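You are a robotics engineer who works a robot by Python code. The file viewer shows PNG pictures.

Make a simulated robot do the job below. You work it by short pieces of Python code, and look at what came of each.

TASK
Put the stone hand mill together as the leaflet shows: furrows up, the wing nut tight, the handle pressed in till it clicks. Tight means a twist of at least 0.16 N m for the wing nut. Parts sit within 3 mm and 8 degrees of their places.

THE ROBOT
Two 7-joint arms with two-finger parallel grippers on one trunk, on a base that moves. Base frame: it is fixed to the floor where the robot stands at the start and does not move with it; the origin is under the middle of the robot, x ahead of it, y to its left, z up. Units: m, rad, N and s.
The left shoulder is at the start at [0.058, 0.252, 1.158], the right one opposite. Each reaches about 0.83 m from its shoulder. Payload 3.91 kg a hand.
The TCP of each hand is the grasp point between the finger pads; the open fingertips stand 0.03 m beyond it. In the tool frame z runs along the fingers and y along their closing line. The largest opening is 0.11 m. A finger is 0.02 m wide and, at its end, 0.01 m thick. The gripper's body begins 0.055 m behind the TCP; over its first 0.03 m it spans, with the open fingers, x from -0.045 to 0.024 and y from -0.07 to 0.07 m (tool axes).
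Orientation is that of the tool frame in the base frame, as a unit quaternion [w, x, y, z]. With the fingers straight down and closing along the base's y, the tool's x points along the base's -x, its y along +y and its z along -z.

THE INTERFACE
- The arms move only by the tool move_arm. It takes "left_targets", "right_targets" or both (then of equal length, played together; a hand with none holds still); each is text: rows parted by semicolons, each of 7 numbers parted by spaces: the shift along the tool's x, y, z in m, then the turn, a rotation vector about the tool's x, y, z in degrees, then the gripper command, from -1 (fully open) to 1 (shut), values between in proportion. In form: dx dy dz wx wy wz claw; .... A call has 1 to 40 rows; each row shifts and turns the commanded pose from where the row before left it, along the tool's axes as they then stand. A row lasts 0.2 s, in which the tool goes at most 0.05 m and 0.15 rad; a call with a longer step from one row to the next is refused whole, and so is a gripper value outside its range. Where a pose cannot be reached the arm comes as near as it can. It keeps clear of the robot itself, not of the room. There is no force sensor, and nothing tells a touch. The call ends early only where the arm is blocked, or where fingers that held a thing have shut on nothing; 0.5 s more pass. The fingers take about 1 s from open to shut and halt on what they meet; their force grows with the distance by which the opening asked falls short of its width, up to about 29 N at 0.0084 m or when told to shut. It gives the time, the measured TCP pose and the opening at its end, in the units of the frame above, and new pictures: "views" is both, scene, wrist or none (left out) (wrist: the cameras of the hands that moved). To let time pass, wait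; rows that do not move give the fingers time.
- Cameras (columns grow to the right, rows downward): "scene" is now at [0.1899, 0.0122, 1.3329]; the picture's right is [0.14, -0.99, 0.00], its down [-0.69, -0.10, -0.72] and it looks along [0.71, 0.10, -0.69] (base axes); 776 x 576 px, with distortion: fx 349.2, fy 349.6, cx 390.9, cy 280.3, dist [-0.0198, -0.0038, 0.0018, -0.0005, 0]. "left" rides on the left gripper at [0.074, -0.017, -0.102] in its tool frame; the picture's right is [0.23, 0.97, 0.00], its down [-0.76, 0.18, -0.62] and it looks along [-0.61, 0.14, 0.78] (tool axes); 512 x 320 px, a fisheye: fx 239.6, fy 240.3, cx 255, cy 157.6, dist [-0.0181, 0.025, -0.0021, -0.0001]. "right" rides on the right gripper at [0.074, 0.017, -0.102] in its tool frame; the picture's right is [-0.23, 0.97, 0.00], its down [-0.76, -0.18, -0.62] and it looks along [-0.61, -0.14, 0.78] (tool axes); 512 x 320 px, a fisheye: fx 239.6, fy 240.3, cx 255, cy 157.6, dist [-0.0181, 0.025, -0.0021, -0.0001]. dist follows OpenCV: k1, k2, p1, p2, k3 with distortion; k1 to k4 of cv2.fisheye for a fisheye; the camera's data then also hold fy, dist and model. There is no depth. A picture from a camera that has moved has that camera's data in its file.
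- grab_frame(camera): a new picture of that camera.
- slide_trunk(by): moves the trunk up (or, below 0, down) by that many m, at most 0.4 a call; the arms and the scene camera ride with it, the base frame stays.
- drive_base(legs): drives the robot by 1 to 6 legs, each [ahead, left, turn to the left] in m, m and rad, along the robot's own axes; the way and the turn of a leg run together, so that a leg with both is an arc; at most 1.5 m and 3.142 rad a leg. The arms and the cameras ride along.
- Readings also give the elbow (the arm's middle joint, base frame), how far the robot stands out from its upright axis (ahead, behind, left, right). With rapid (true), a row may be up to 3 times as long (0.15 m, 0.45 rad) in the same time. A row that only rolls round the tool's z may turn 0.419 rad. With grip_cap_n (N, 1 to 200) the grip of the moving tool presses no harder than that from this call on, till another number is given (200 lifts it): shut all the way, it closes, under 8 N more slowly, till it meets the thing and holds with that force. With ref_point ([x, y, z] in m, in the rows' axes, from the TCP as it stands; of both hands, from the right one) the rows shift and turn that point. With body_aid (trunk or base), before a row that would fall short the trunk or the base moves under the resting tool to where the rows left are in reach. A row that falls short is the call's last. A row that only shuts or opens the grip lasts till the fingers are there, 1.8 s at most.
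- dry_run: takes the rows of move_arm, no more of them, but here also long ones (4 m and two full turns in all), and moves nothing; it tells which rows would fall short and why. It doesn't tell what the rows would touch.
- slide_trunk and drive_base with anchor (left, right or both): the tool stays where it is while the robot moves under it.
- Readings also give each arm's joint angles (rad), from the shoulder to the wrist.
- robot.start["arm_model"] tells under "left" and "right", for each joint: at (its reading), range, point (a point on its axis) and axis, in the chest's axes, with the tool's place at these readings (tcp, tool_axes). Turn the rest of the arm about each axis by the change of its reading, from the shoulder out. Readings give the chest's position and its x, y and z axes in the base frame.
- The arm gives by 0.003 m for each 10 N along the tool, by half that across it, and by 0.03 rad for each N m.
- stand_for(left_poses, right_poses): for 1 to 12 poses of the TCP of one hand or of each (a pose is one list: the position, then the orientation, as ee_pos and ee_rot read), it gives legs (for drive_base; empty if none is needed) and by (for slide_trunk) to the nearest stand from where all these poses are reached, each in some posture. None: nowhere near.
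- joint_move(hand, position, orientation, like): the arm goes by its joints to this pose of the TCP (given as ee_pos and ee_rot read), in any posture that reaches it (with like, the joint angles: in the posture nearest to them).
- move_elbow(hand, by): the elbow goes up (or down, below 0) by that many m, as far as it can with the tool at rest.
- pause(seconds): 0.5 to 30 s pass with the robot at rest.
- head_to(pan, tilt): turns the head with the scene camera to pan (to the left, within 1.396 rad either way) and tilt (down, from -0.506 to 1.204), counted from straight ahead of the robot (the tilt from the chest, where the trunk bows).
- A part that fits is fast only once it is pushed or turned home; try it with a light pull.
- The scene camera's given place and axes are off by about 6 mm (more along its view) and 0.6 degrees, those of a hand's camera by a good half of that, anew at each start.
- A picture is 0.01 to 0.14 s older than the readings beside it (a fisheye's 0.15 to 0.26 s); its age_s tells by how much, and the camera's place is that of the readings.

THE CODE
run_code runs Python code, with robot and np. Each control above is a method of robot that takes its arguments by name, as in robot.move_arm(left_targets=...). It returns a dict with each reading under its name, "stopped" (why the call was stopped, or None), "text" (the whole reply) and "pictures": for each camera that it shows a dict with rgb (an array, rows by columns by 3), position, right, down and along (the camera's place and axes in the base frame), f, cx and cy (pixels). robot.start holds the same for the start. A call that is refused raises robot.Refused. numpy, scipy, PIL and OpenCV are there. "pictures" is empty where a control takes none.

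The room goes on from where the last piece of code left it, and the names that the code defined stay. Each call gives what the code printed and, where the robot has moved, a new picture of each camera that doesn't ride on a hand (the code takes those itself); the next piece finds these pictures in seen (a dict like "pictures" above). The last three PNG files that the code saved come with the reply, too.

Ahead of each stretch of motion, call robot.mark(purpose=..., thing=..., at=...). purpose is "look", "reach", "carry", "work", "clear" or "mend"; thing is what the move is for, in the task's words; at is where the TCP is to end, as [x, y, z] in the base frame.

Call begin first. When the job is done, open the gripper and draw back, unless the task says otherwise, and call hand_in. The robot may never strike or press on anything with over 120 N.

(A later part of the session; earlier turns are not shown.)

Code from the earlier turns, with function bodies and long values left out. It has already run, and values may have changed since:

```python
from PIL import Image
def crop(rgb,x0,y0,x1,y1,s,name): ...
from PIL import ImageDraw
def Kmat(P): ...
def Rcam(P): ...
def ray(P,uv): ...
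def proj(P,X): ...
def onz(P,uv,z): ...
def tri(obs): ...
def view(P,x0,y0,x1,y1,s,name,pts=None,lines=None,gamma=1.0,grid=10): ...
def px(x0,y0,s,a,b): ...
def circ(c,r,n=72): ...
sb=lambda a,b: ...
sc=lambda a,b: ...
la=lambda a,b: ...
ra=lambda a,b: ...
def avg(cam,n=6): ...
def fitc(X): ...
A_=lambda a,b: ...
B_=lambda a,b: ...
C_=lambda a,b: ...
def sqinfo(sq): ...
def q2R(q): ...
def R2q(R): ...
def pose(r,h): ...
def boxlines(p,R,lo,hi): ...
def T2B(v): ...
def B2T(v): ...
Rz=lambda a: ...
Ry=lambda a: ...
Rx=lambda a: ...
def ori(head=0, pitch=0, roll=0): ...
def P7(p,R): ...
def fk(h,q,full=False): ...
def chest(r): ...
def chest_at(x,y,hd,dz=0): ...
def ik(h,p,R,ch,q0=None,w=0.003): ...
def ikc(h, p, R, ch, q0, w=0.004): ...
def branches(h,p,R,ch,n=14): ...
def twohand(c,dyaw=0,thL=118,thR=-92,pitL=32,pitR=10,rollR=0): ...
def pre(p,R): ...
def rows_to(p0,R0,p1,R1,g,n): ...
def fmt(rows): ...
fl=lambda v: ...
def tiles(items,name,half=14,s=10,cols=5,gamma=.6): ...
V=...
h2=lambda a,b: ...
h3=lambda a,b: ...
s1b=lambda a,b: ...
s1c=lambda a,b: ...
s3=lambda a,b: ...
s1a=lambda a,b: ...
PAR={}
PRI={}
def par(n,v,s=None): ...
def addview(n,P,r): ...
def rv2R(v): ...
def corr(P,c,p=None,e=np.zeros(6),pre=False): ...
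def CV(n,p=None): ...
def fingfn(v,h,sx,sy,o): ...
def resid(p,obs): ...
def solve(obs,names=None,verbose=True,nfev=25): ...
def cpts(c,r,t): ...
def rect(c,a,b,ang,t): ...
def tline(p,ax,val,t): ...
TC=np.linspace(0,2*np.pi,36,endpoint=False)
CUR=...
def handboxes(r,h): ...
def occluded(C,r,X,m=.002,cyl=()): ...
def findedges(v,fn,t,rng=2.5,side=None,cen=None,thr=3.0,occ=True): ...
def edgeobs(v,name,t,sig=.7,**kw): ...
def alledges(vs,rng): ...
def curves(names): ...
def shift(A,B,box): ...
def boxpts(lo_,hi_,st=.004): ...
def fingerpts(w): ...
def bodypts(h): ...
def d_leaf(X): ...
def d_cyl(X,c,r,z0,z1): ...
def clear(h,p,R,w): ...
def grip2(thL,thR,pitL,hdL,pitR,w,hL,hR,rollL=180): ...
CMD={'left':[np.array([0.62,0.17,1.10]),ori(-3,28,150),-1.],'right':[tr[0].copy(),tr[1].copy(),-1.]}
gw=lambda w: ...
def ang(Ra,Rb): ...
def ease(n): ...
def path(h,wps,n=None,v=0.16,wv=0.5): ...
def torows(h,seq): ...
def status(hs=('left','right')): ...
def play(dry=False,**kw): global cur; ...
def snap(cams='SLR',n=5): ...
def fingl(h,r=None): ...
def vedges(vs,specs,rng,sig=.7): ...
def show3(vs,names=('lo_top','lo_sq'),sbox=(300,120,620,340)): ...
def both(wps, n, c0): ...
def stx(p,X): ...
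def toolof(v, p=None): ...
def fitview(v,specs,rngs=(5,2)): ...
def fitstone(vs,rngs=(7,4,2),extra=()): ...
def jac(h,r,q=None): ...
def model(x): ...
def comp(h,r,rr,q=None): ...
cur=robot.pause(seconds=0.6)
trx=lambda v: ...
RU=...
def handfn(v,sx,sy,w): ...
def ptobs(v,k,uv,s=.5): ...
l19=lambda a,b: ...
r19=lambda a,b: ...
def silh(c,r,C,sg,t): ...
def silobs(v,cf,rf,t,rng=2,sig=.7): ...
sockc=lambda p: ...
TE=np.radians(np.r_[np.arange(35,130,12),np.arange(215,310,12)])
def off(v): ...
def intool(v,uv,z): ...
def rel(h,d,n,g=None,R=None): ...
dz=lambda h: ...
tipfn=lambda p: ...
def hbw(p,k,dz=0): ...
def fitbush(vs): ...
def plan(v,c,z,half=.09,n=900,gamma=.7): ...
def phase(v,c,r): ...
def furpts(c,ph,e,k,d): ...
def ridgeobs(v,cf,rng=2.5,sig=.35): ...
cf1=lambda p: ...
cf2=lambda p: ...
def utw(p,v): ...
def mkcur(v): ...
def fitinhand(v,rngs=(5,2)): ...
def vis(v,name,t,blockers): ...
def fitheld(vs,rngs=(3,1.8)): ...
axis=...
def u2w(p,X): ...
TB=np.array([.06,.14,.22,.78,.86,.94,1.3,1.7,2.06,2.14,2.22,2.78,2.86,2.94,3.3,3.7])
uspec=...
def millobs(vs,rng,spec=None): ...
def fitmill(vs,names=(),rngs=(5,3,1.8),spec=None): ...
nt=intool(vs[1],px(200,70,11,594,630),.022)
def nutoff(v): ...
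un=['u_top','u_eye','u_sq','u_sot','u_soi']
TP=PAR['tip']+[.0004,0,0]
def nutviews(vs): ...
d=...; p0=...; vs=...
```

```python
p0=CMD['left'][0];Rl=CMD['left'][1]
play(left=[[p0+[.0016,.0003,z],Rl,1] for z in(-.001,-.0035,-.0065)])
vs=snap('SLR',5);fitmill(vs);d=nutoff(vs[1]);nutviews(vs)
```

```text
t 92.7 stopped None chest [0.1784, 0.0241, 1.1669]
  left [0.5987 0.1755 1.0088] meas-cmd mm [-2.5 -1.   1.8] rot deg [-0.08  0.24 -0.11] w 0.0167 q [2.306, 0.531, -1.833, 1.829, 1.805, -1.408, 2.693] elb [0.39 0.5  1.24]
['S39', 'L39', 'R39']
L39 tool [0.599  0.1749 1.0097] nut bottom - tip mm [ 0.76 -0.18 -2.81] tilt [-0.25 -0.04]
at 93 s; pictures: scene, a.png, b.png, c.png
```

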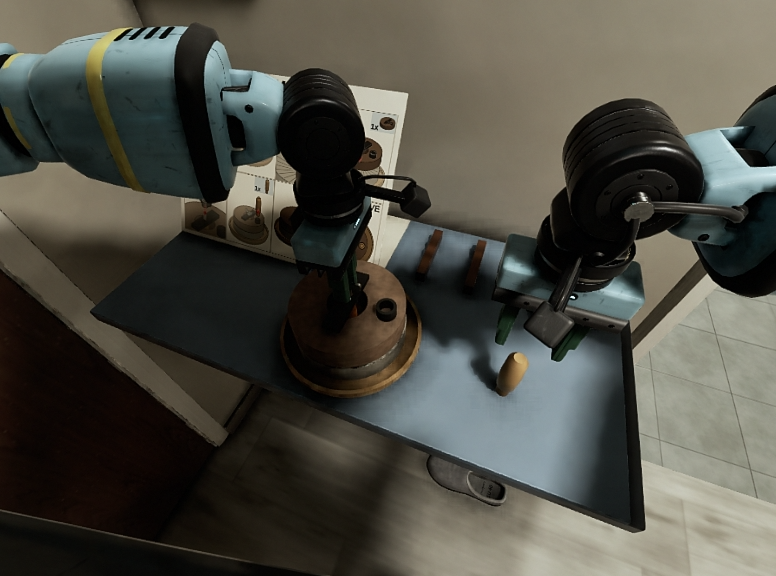

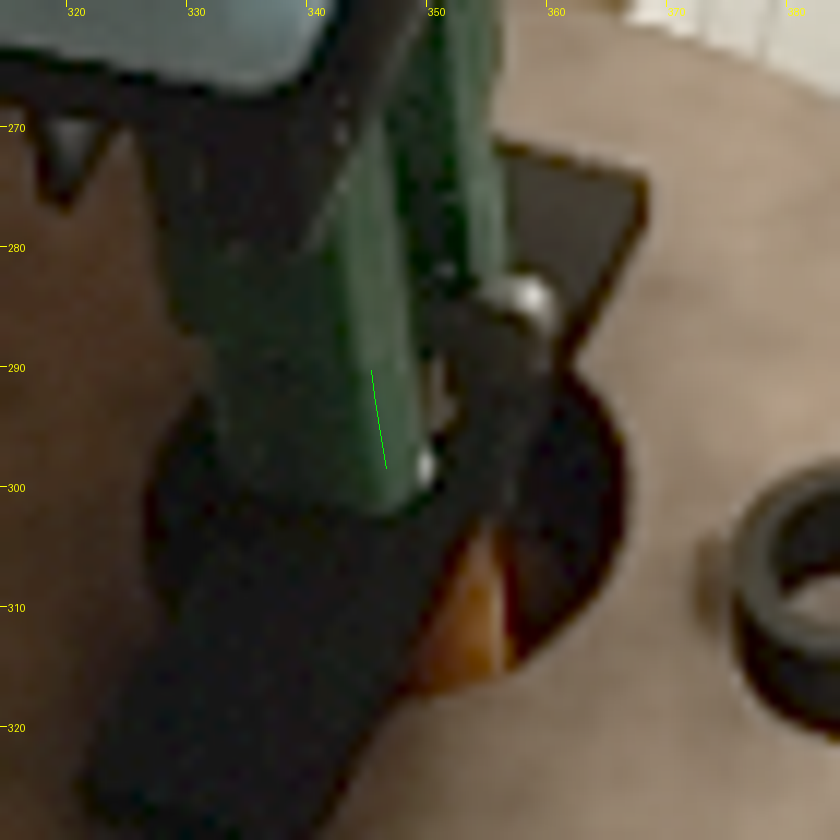

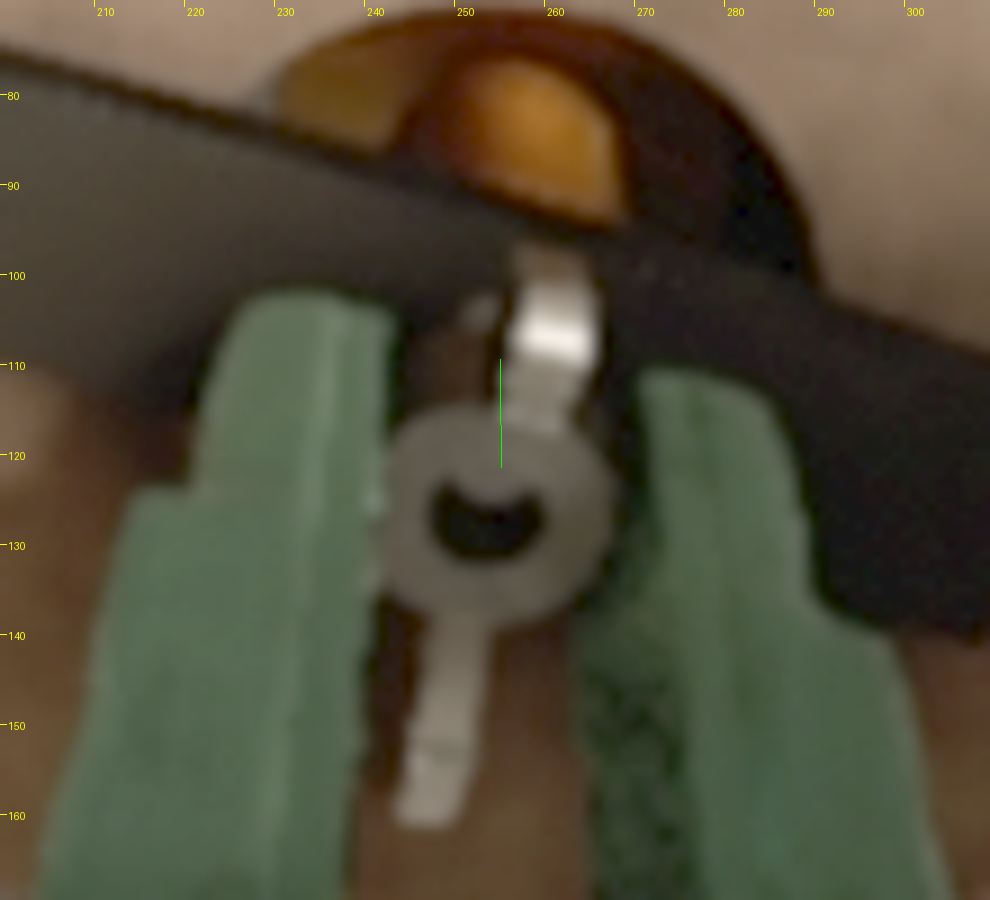

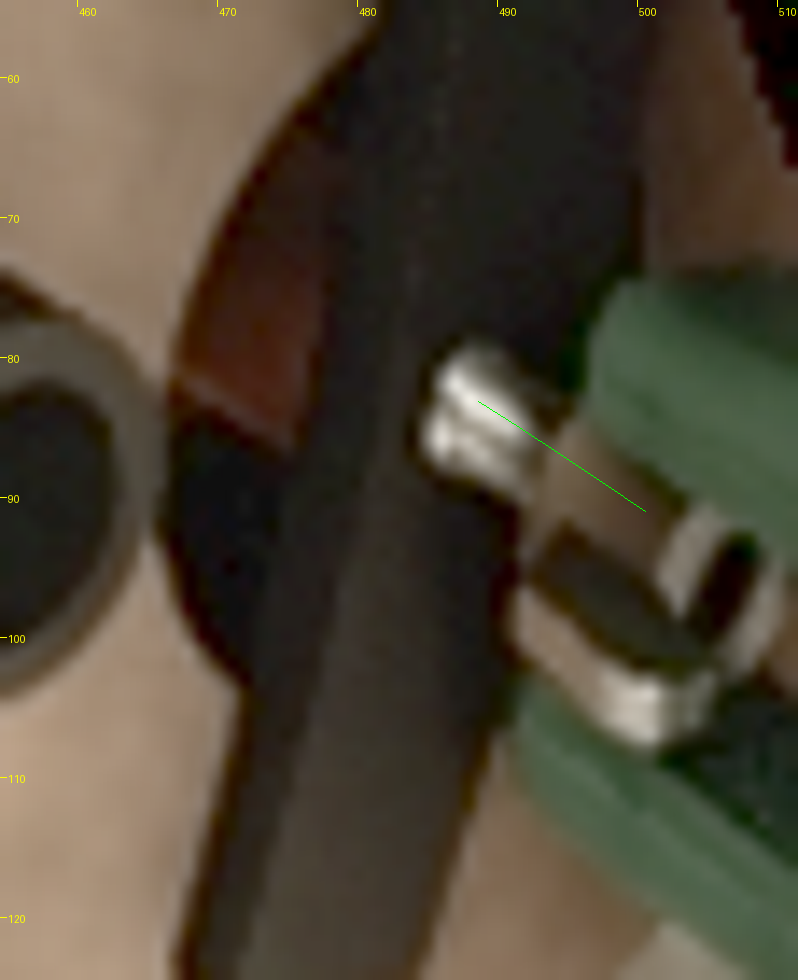

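```python
for i in range(4):
    z0=d[2]
    play(left=rel('left',[-.0003 if i==0 else 0,0,-.004],2))
    vs=snap('SLR',4);fitmill(vs);d=nutoff(vs[1])
    if z0-d[2]<.0028: break
nutviews(vs)
```

```text
t 93.5 stopped None chest [0.1782, 0.0242, 1.1669]
  left [0.5979 0.1751 1.0028] meas-cmd mm [-3.  -1.4 -0.2] rot deg [ 0.09  0.24 -0.11] w 0.0167 q [2.297, 0.531, -1.836, 1.833, 1.794, -1.401, 2.697] elb [0.39 0.5  1.24]
['S40', 'L40', 'R40']
L40 tool [0.5989 0.1752 1.0054] nut bottom - tip mm [ 0.63  0.08 -7.08] tilt [-0.27 -0.06]
t 94.0 stopped None chest [0.1769, 0.0237, 1.1679]
  left [0.5979 0.1751 1.0028] meas-cmd mm [-3.  -1.4  3.8] rot deg [ 0.08  0.08 -0.11] w 0.0167 q [2.295, 0.529, -1.836, 1.831, 1.794, -1.401, 2.695] elb [0.39 0.5  1.24]
['S41', 'L41', 'R41']
L41 tool [0.5984 0.1751 1.0038] nut bottom - tip mm [ 0.1  -0.08 -8.66] tilt [-0.23 -0.08]
at 94 s; pictures: scene, a.png, b.png, c.png
```

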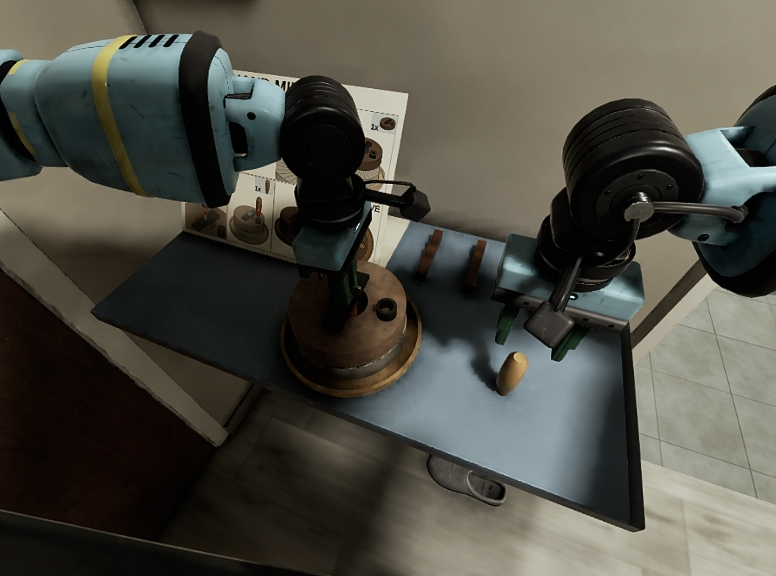

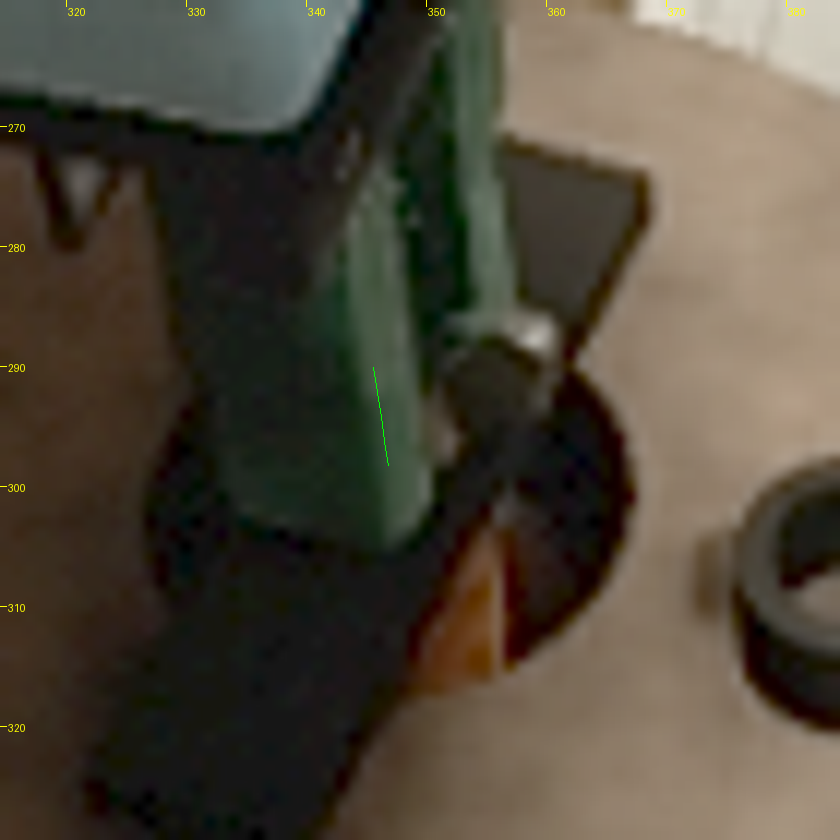

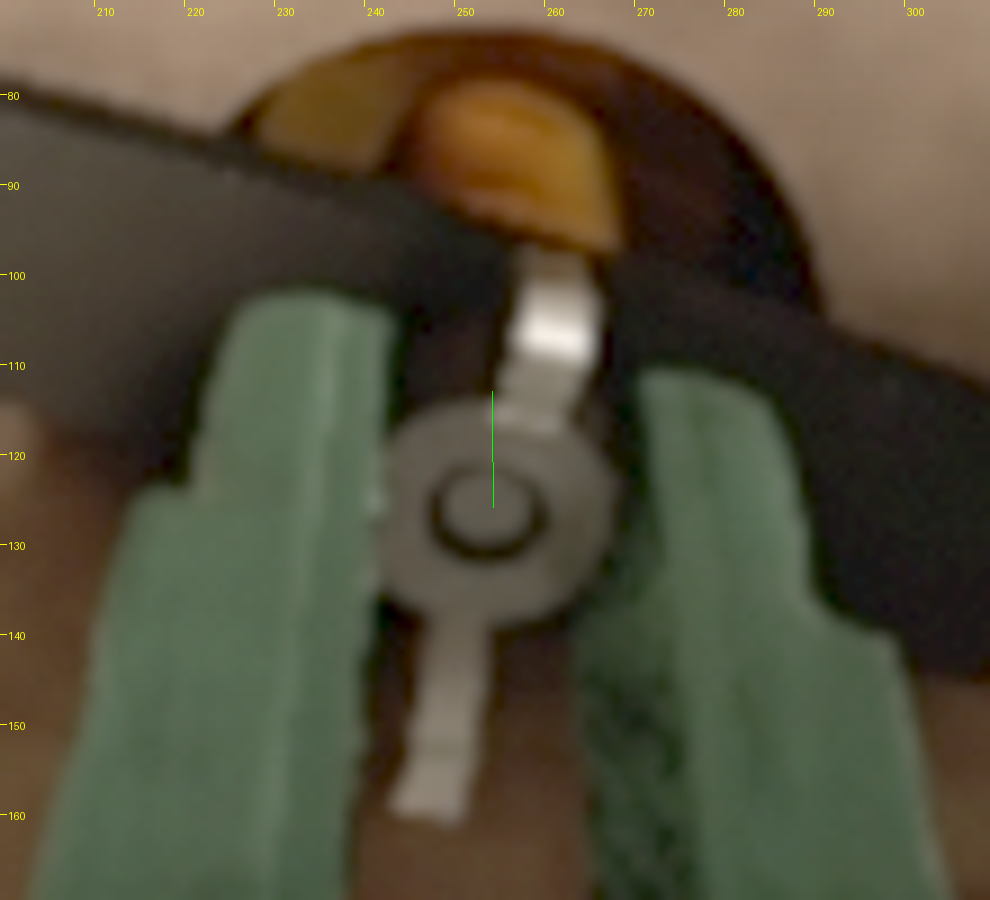

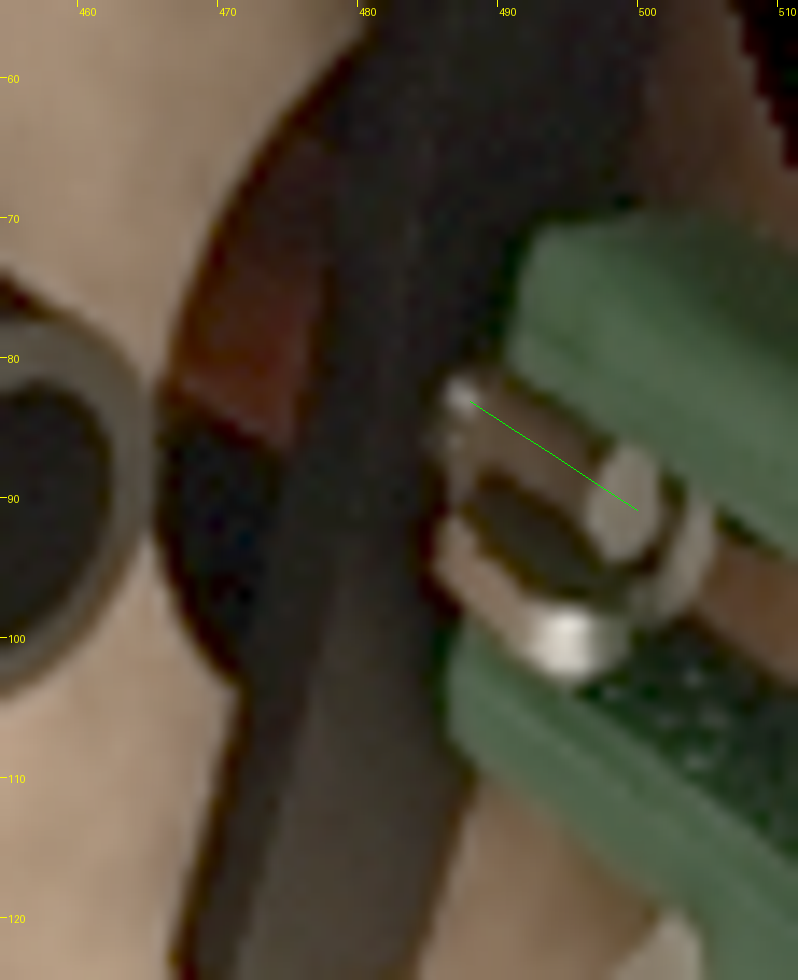

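```python
def roll(h,deg,dz_=0,g=None,step=20,dxy=(0,0)):
    n=int(np.ceil(abs(deg)/step));p,R,g0=CMD[h]
    return [[p+np.r_[dxy,dz_]*(i+1)/n,Rz(-deg*(i+1)/n)@R,g0 if g is None else g] for i in range(n)]
robot.mark(purpose='work',thing='wing nut',at=fl([*TP[:2],.997]))
sl=roll('left',300,-.0015)
if play(dry=True,left=sl):
    play(left=sl);turned=300
    vs=snap('SLR',4);fitmill(vs,['u2']);d=nutoff(vs[1]);print(PAR['u2'],np.degrees(PAR['u2'][3]));nutviews(vs)
```

```text
dry: every row is in reach
t 97.5 stopped None chest [0.1793, 0.0242, 1.1666]
  left [0.5992 0.1751 1.0017] meas-cmd mm [-1.7 -1.4  4.2] rot deg [-0.19  0.17 -0.05] w 0.0156 q [2.119, 0.552, -1.614, 1.827, 1.677, -1.56, -2.512] elb [0.4  0.5  1.19]
['S42', 'L42', 'R42']
L42 tool [0.6003 0.1738 1.0019] nut bottom - tip mm [  1.89  -1.15 -10.6 ] tilt [-0.17 -0.14]
[ 0.5988  0.1759  0.9565 -0.1465] -8.391240307907752
at 97 s; pictures: scene, a.png, b.png, c.png
```

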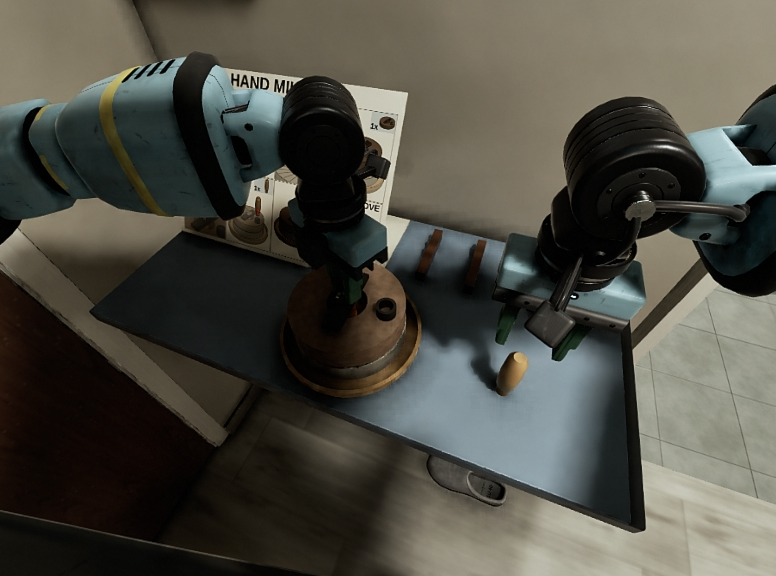

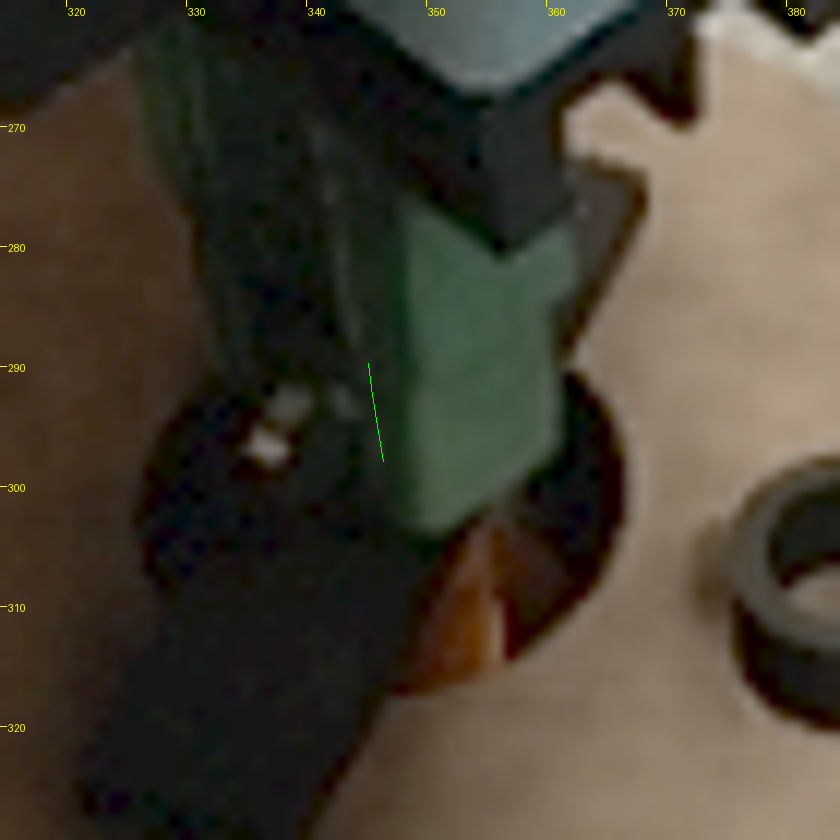

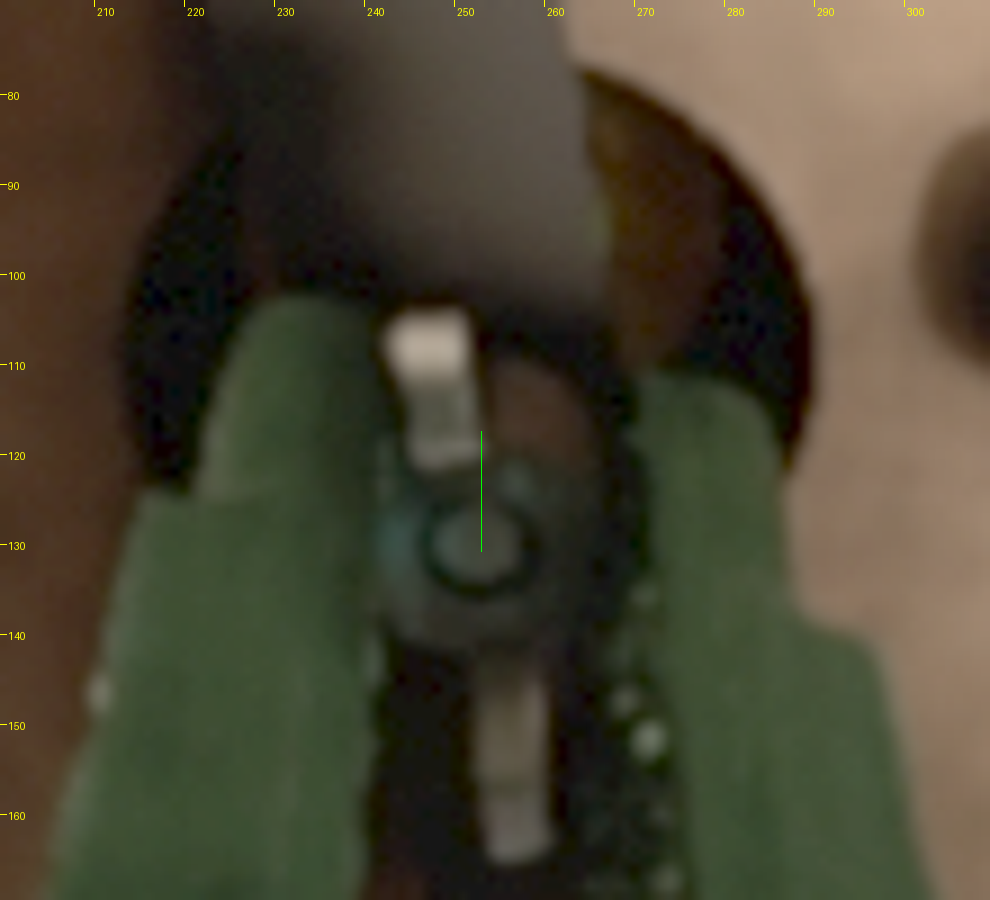

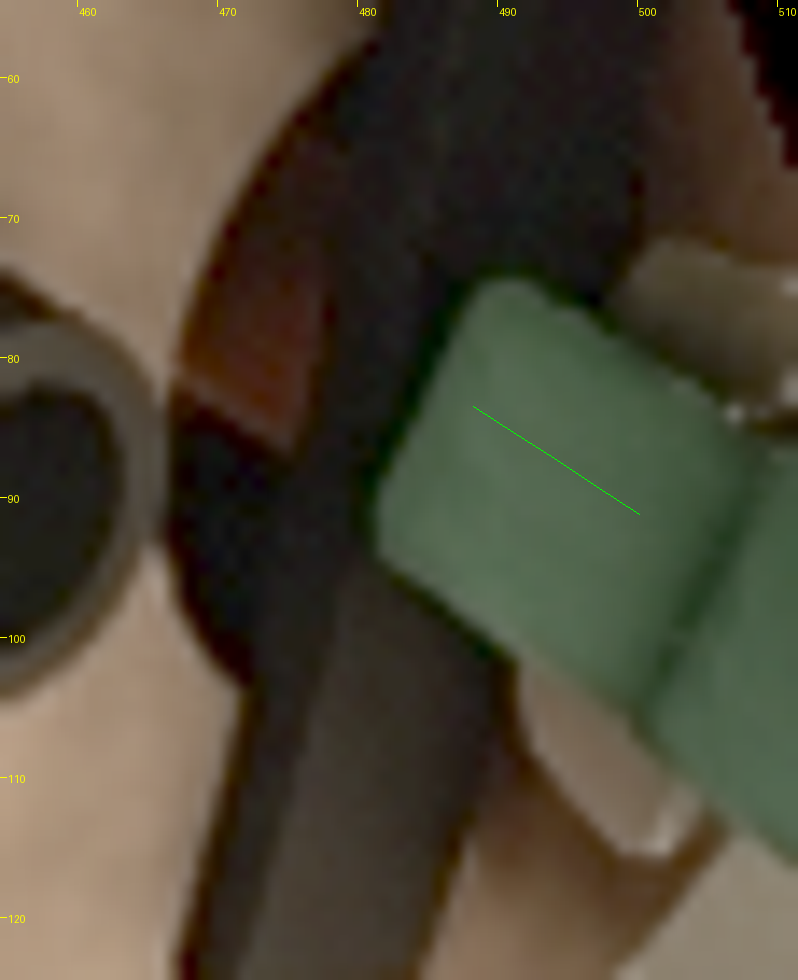

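```python
import inspect
def side(vs,box,s,name,gamma=.5,lines=None):
    ims=[]
    for v in vs:
        view(CV(v),*box,s,'tmp.jpg',gamma=gamma,lines=lines);ims.append(Image.open('tmp.jpg').copy())
    W=sum(i.width for i in ims);im=Image.new('RGB',(W,ims[0].height));x=0
    for i in ims: im.paste(i,(x,0));x+=i.width
    im.save(name)
side(['L41','L42'],(205,70,305,170),8,'a.png')
side(['R41','R42'],(450,55,512,125),12,'b.png')
side(['S41','S42'],(320,260,385,330),12,'c.png')
print(cur['text'])
```

```text
time: 97.5
left_ee_pos: [0.5992, 0.1751, 1.0017]
left_ee_rot: [0.002, 0.961, -0.276, -0.001]
left_gripper_width: 0.0156
left_joint angles: [2.119, 0.552, -1.614, 1.827, 1.677, -1.56, -2.512]
left_elbow: [0.4614, 0.4481, 1.1883]
right_ee_pos: [0.5577, -0.051, 1.0203]
right_ee_rot: [0.002, 0.069, 0.998, -0.001]
right_gripper_width: 0.05
right_joint angles: [2.161, 0.576, -1.585, 2.04, -1.424, 1.578, -1.454]
right_elbow: [0.5227, -0.3585, 1.2035]
left joints allow a turn about the tool's z of: [0.349, -5.585]
trunk travel left (down, up): [-0.42, 0.095]
robot x, y, heading: [0.1398, 0.0241, 0.087]
stands out: [0.568, 0.283, 0.462, 0.469]
chest position: [0.1793, 0.0242, 1.1666]
chest axes: [[0.9054, 0.077, -0.4176], [-0.0846, 0.9964, 0.0004], [0.4161, 0.0349, 0.9086]]
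head pan, tilt: [0.138, 0.85]
at 97 s; pictures: a.png, b.png, c.png
```

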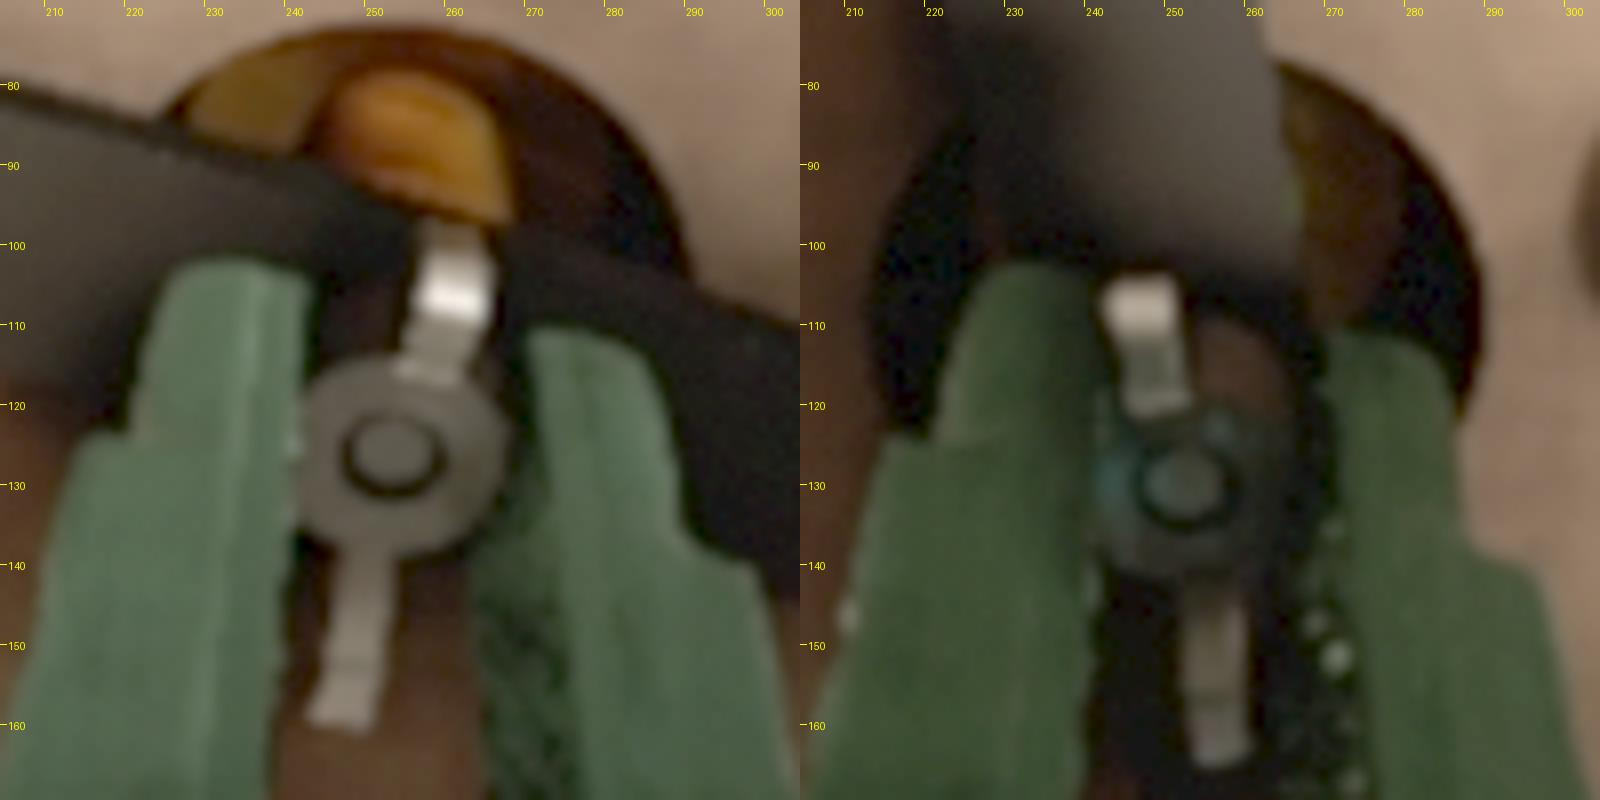

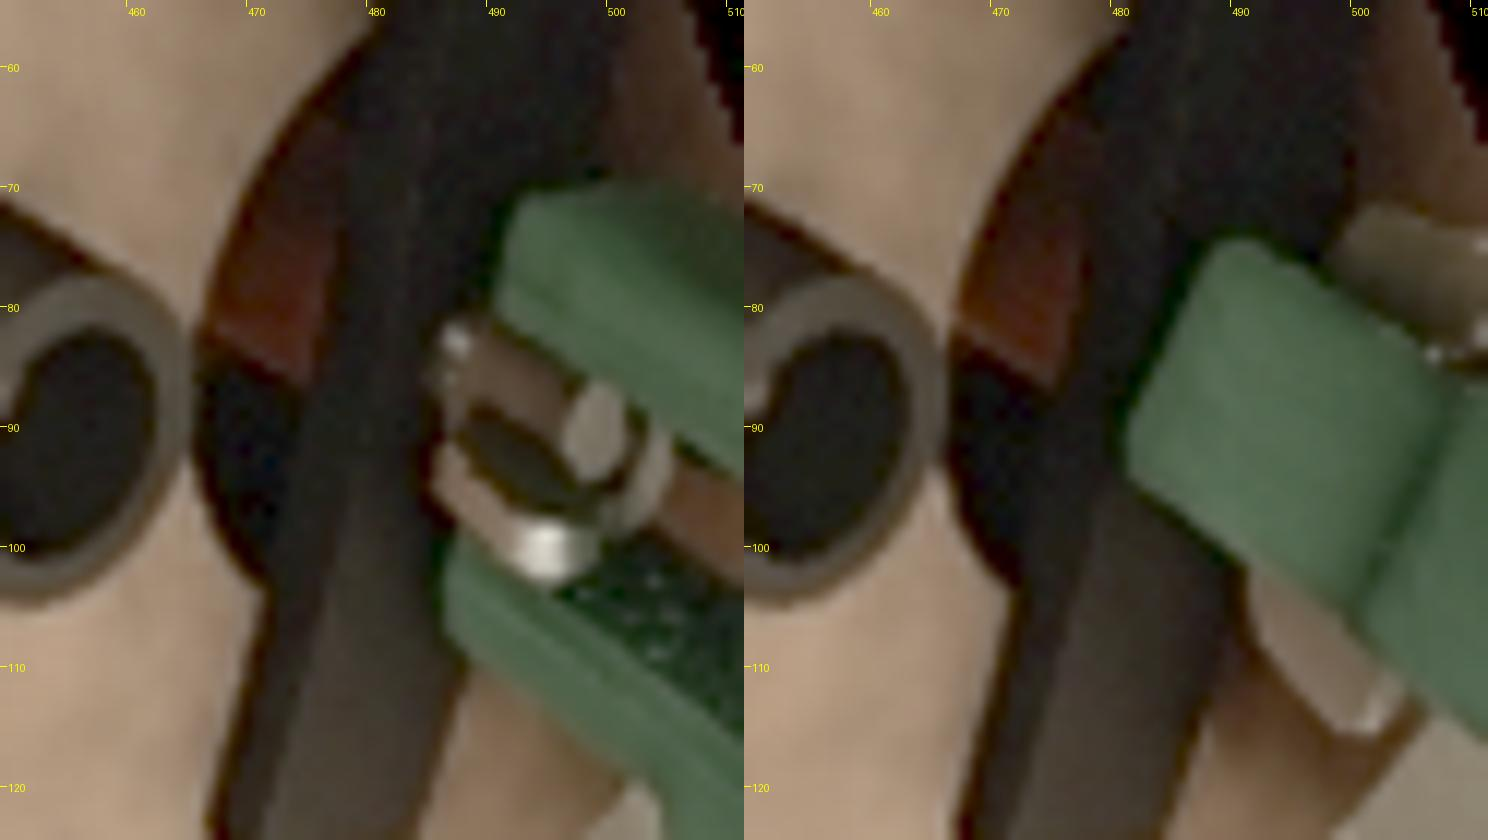

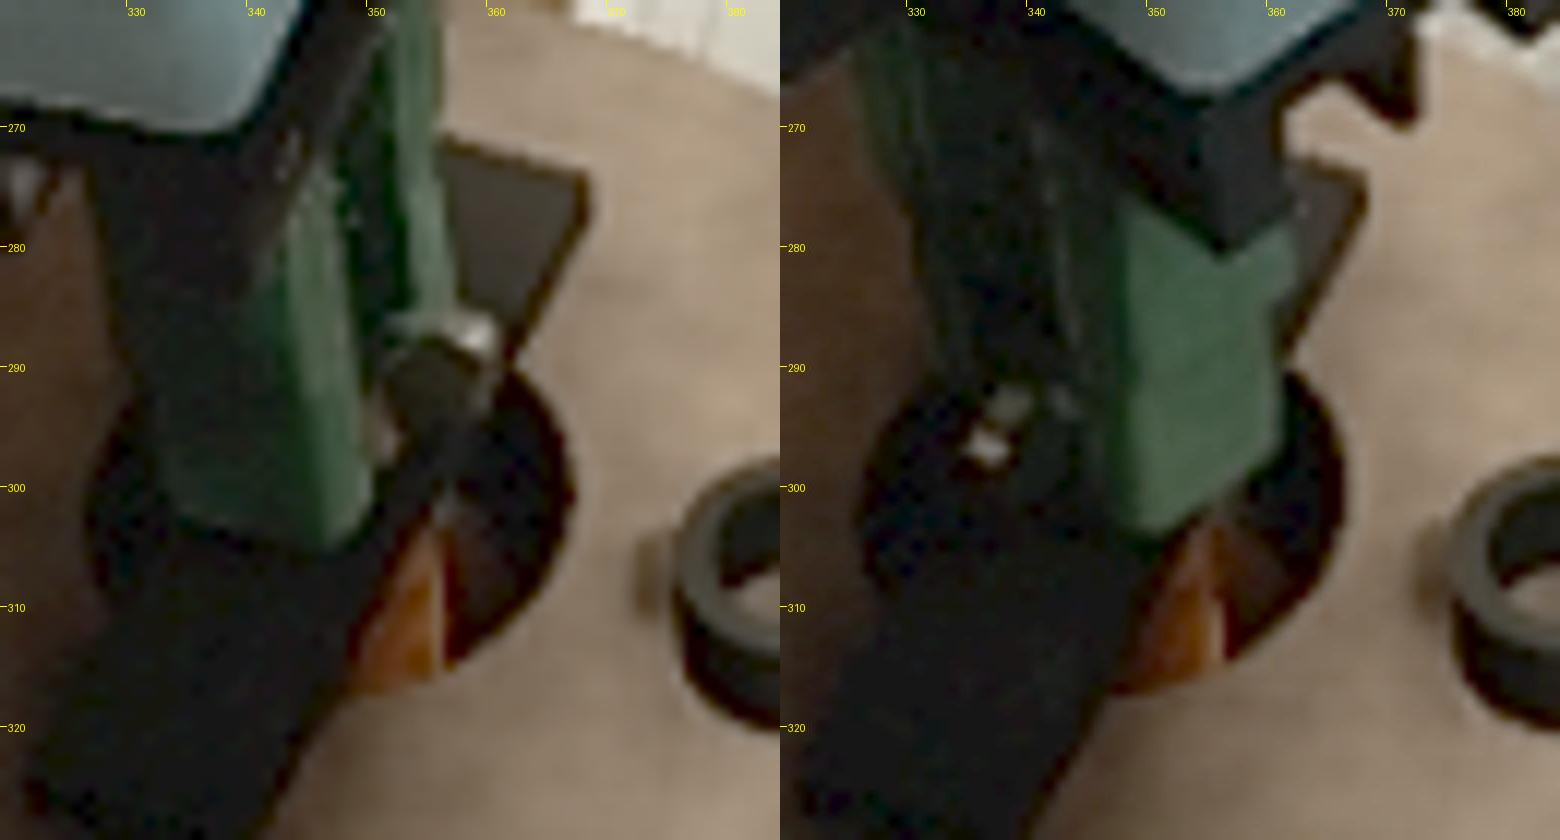

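```python
for v in ['L38','L39','L40','L41','L42']:
    try: off(v)
    except Exception as e: print(v,e)
robot.mark(purpose='work',thing='wing nut',at=[0.5995,0.1755,1.003])
p,R,g=CMD['left']
p1=np.array([0.6003,0.1762,1.0015]);p2=np.array([0.6000,0.1760,1.003])
play(left=[[p1,R,gw(.018)],[(p1+p2)/2,R,gw(.036)],[p2,R,gw(.054)]],views='none')
vs=snap('SLR',8)
fitmill(vs,['u2']);print(PAR['u2']);off(vs[1])
nutviews(vs)
```

```text
L38 tool [0.5967 0.1748 1.0159] off mm [-4.2 -1.7 18.4] [ -0.06   0.02 -60.06]
L39 tool [0.599  0.1749 1.0097] off mm [-1.9 -1.6 12.2] [ -0.17   0.21 -60.07]
L40 tool [0.5989 0.1752 1.0054] off mm [-2.  -1.3  7.9] [ -0.19   0.21 -60.13]
L41 tool [0.5984 0.1751 1.0038] off mm [-2.6 -1.5  6.3] [ -0.2    0.17 -60.12]
L42 tool [0.6003 0.1738 1.0019] off mm [-0.6 -2.8  4.4] [-0.14  0.17  0.18]
t 98.5 stopped None chest [0.1786, 0.0239, 1.1657]
  left [0.6005 0.1769 1.0048] meas-cmd mm [0.5 0.9 1.8] rot deg [-0.09 -0.33 -0.05] w 0.0533 q [2.122, 0.557, -1.611, 1.836, 1.672, -1.564, -2.506] elb [0.4  0.5  1.19]
['S43', 'L43', 'R43']
[ 0.5988  0.176   0.9562 -0.1357]
L43 tool [0.6006 0.1756 1.0043] off mm [ 0.6 -0.4  1.3] [-0.17 -0.3   0.09]
at 99 s; pictures: scene, a.png, b.png, c.png
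```

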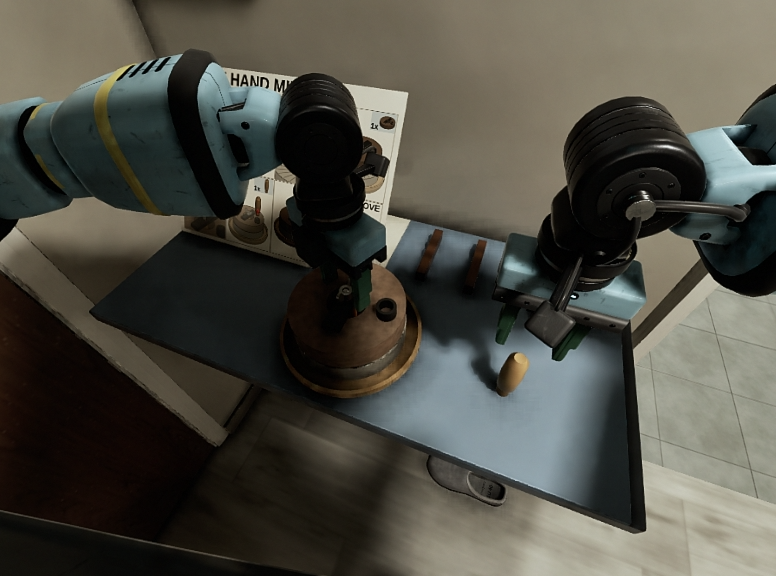

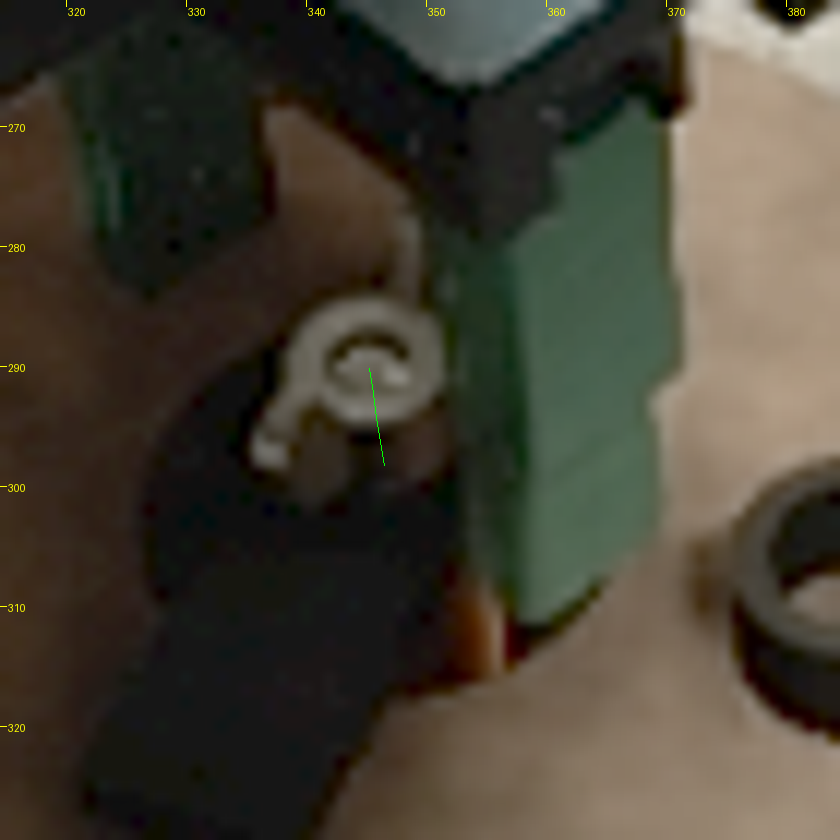

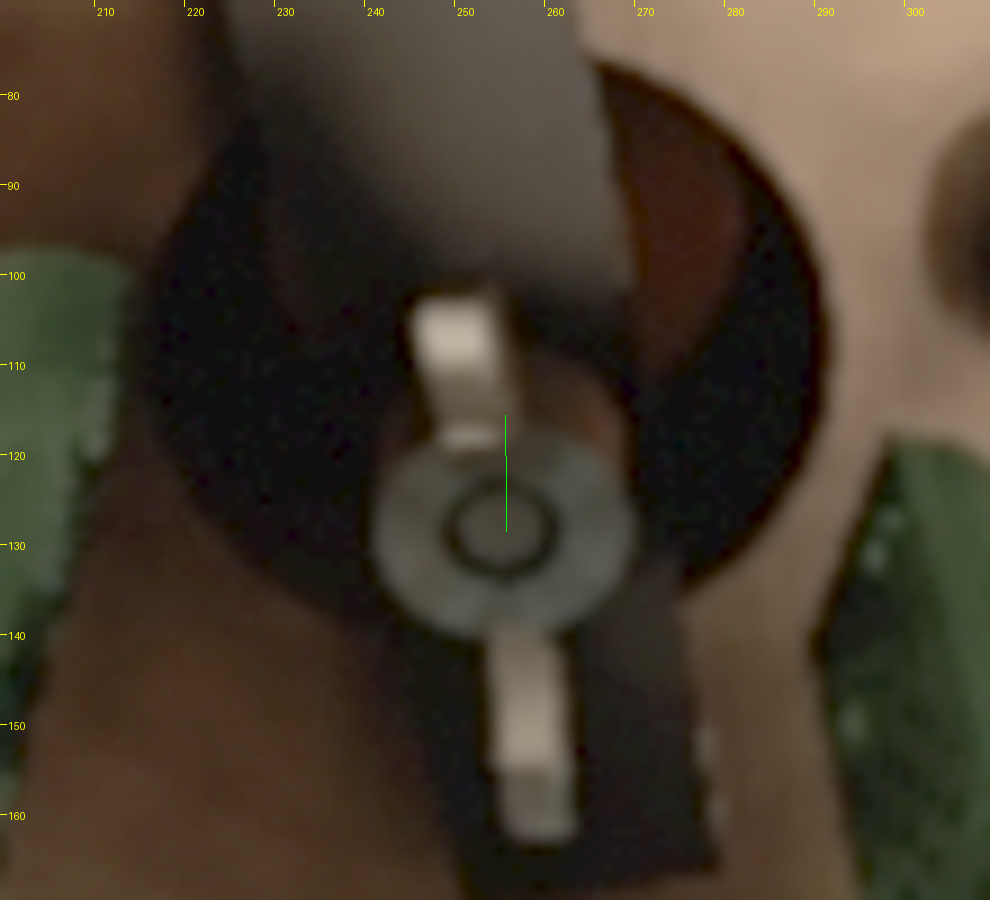

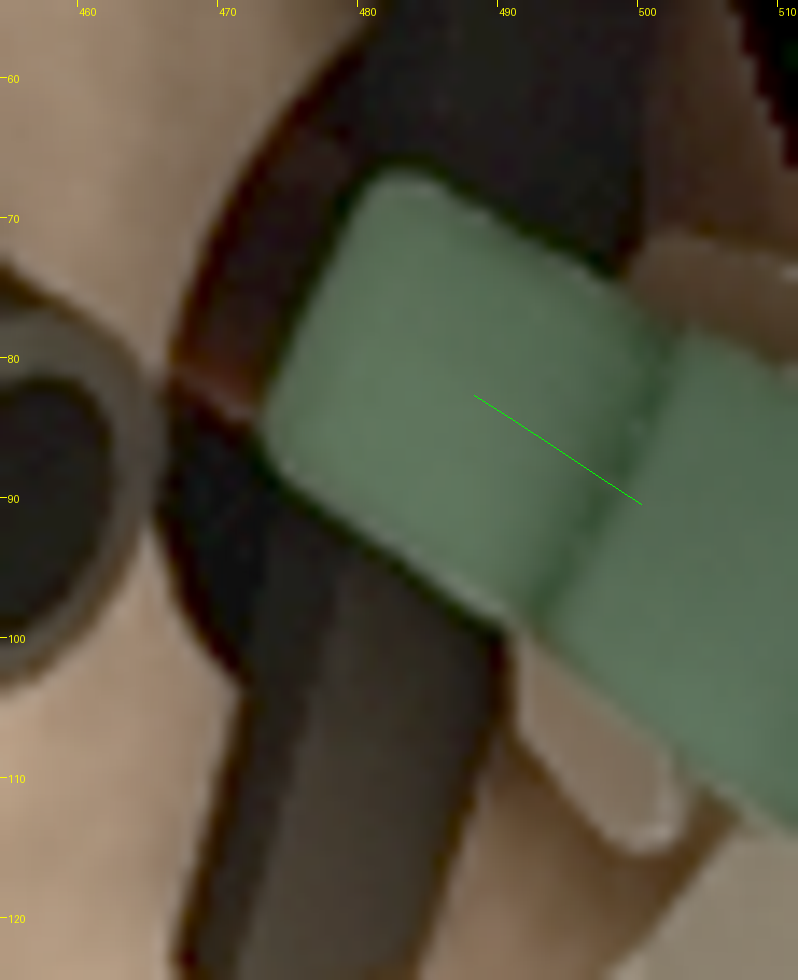

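```python
import os
print(list(V.keys()))
ks=[k for k in V if k[0]=='S'][:12]
im=Image.new('RGB',(388*4,288*3))
for i,k in enumerate(ks):
    t=Image.fromarray(V[k][0]['rgb'].astype(np.uint8)).resize((388,288));ImageDraw.Draw(t).text((3,3),k,fill=(255,255,0));im.paste(t,(388*(i%4),288*(i//4)))
im.save('a.png')
ks=[k for k in V if k[0]!='S']
n=len(ks);im=Image.new('RGB',(200*9,125*((n+8)//9)))
for i,k in enumerate(ks):
    t=Image.fromarray(V[k][0]['rgb'].astype(np.uint8)).resize((200,125));ImageDraw.Draw(t).text((3,3),k,fill=(255,255,0));im.paste(t,(200*(i%9),125*(i//9)))
im.save('b.png')
```

```text
['S0', 'S1', 'L0', 'R0', 'S2', 'L2', 'R2', 'S3', 'R3', 'S4', 'L4', 'S6', 'L6', 'R6', 'S7', 'L7', 'R7', 'S8', 'L8', 'R8', 'S9', 'L9', 'R9', 'S10', 'L10', 'R10', 'S11', 'L11', 'R11', 'S12', 'L12', 'R12', 'S13', 'L13', 'R13', 'S14', 'L14', 'R14', 'S15', 'L15', 'R15', 'S16', 'L16', 'R16', 'S17', 'L17', 'R17', 'S18', 'L18', 'R18', 'S19', 'L19', 'R19', 'L20', 'S21', 'L21', 'S22', 'L22', 'S23', 'L23', 'S24', 'L24', 'S25', 'L25', 'S26', 'L26', 'S27', 'L27', 'S28', 'L28', 'S29', 'L29', 'L30', 'R30', 'S31', 'L31', 'R31', 'S32', 'R32', 'S33', 'L33', 'R33', 'S34', 'L34', 'R34', 'S35', 'L35', 'R35', 'S36', 'L36', 'R36', 'S37', 'L37', 'R37', 'S38', 'L38', 'R38', 'S39', 'L39', 'R39', 'S40', 'L40', 'R40', 'S41', 'L41', 'R41', 'S42', 'L42', 'R42', 'S43', 'L43', 'R43']
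at 99 s; pictures: a.png, b.png
```

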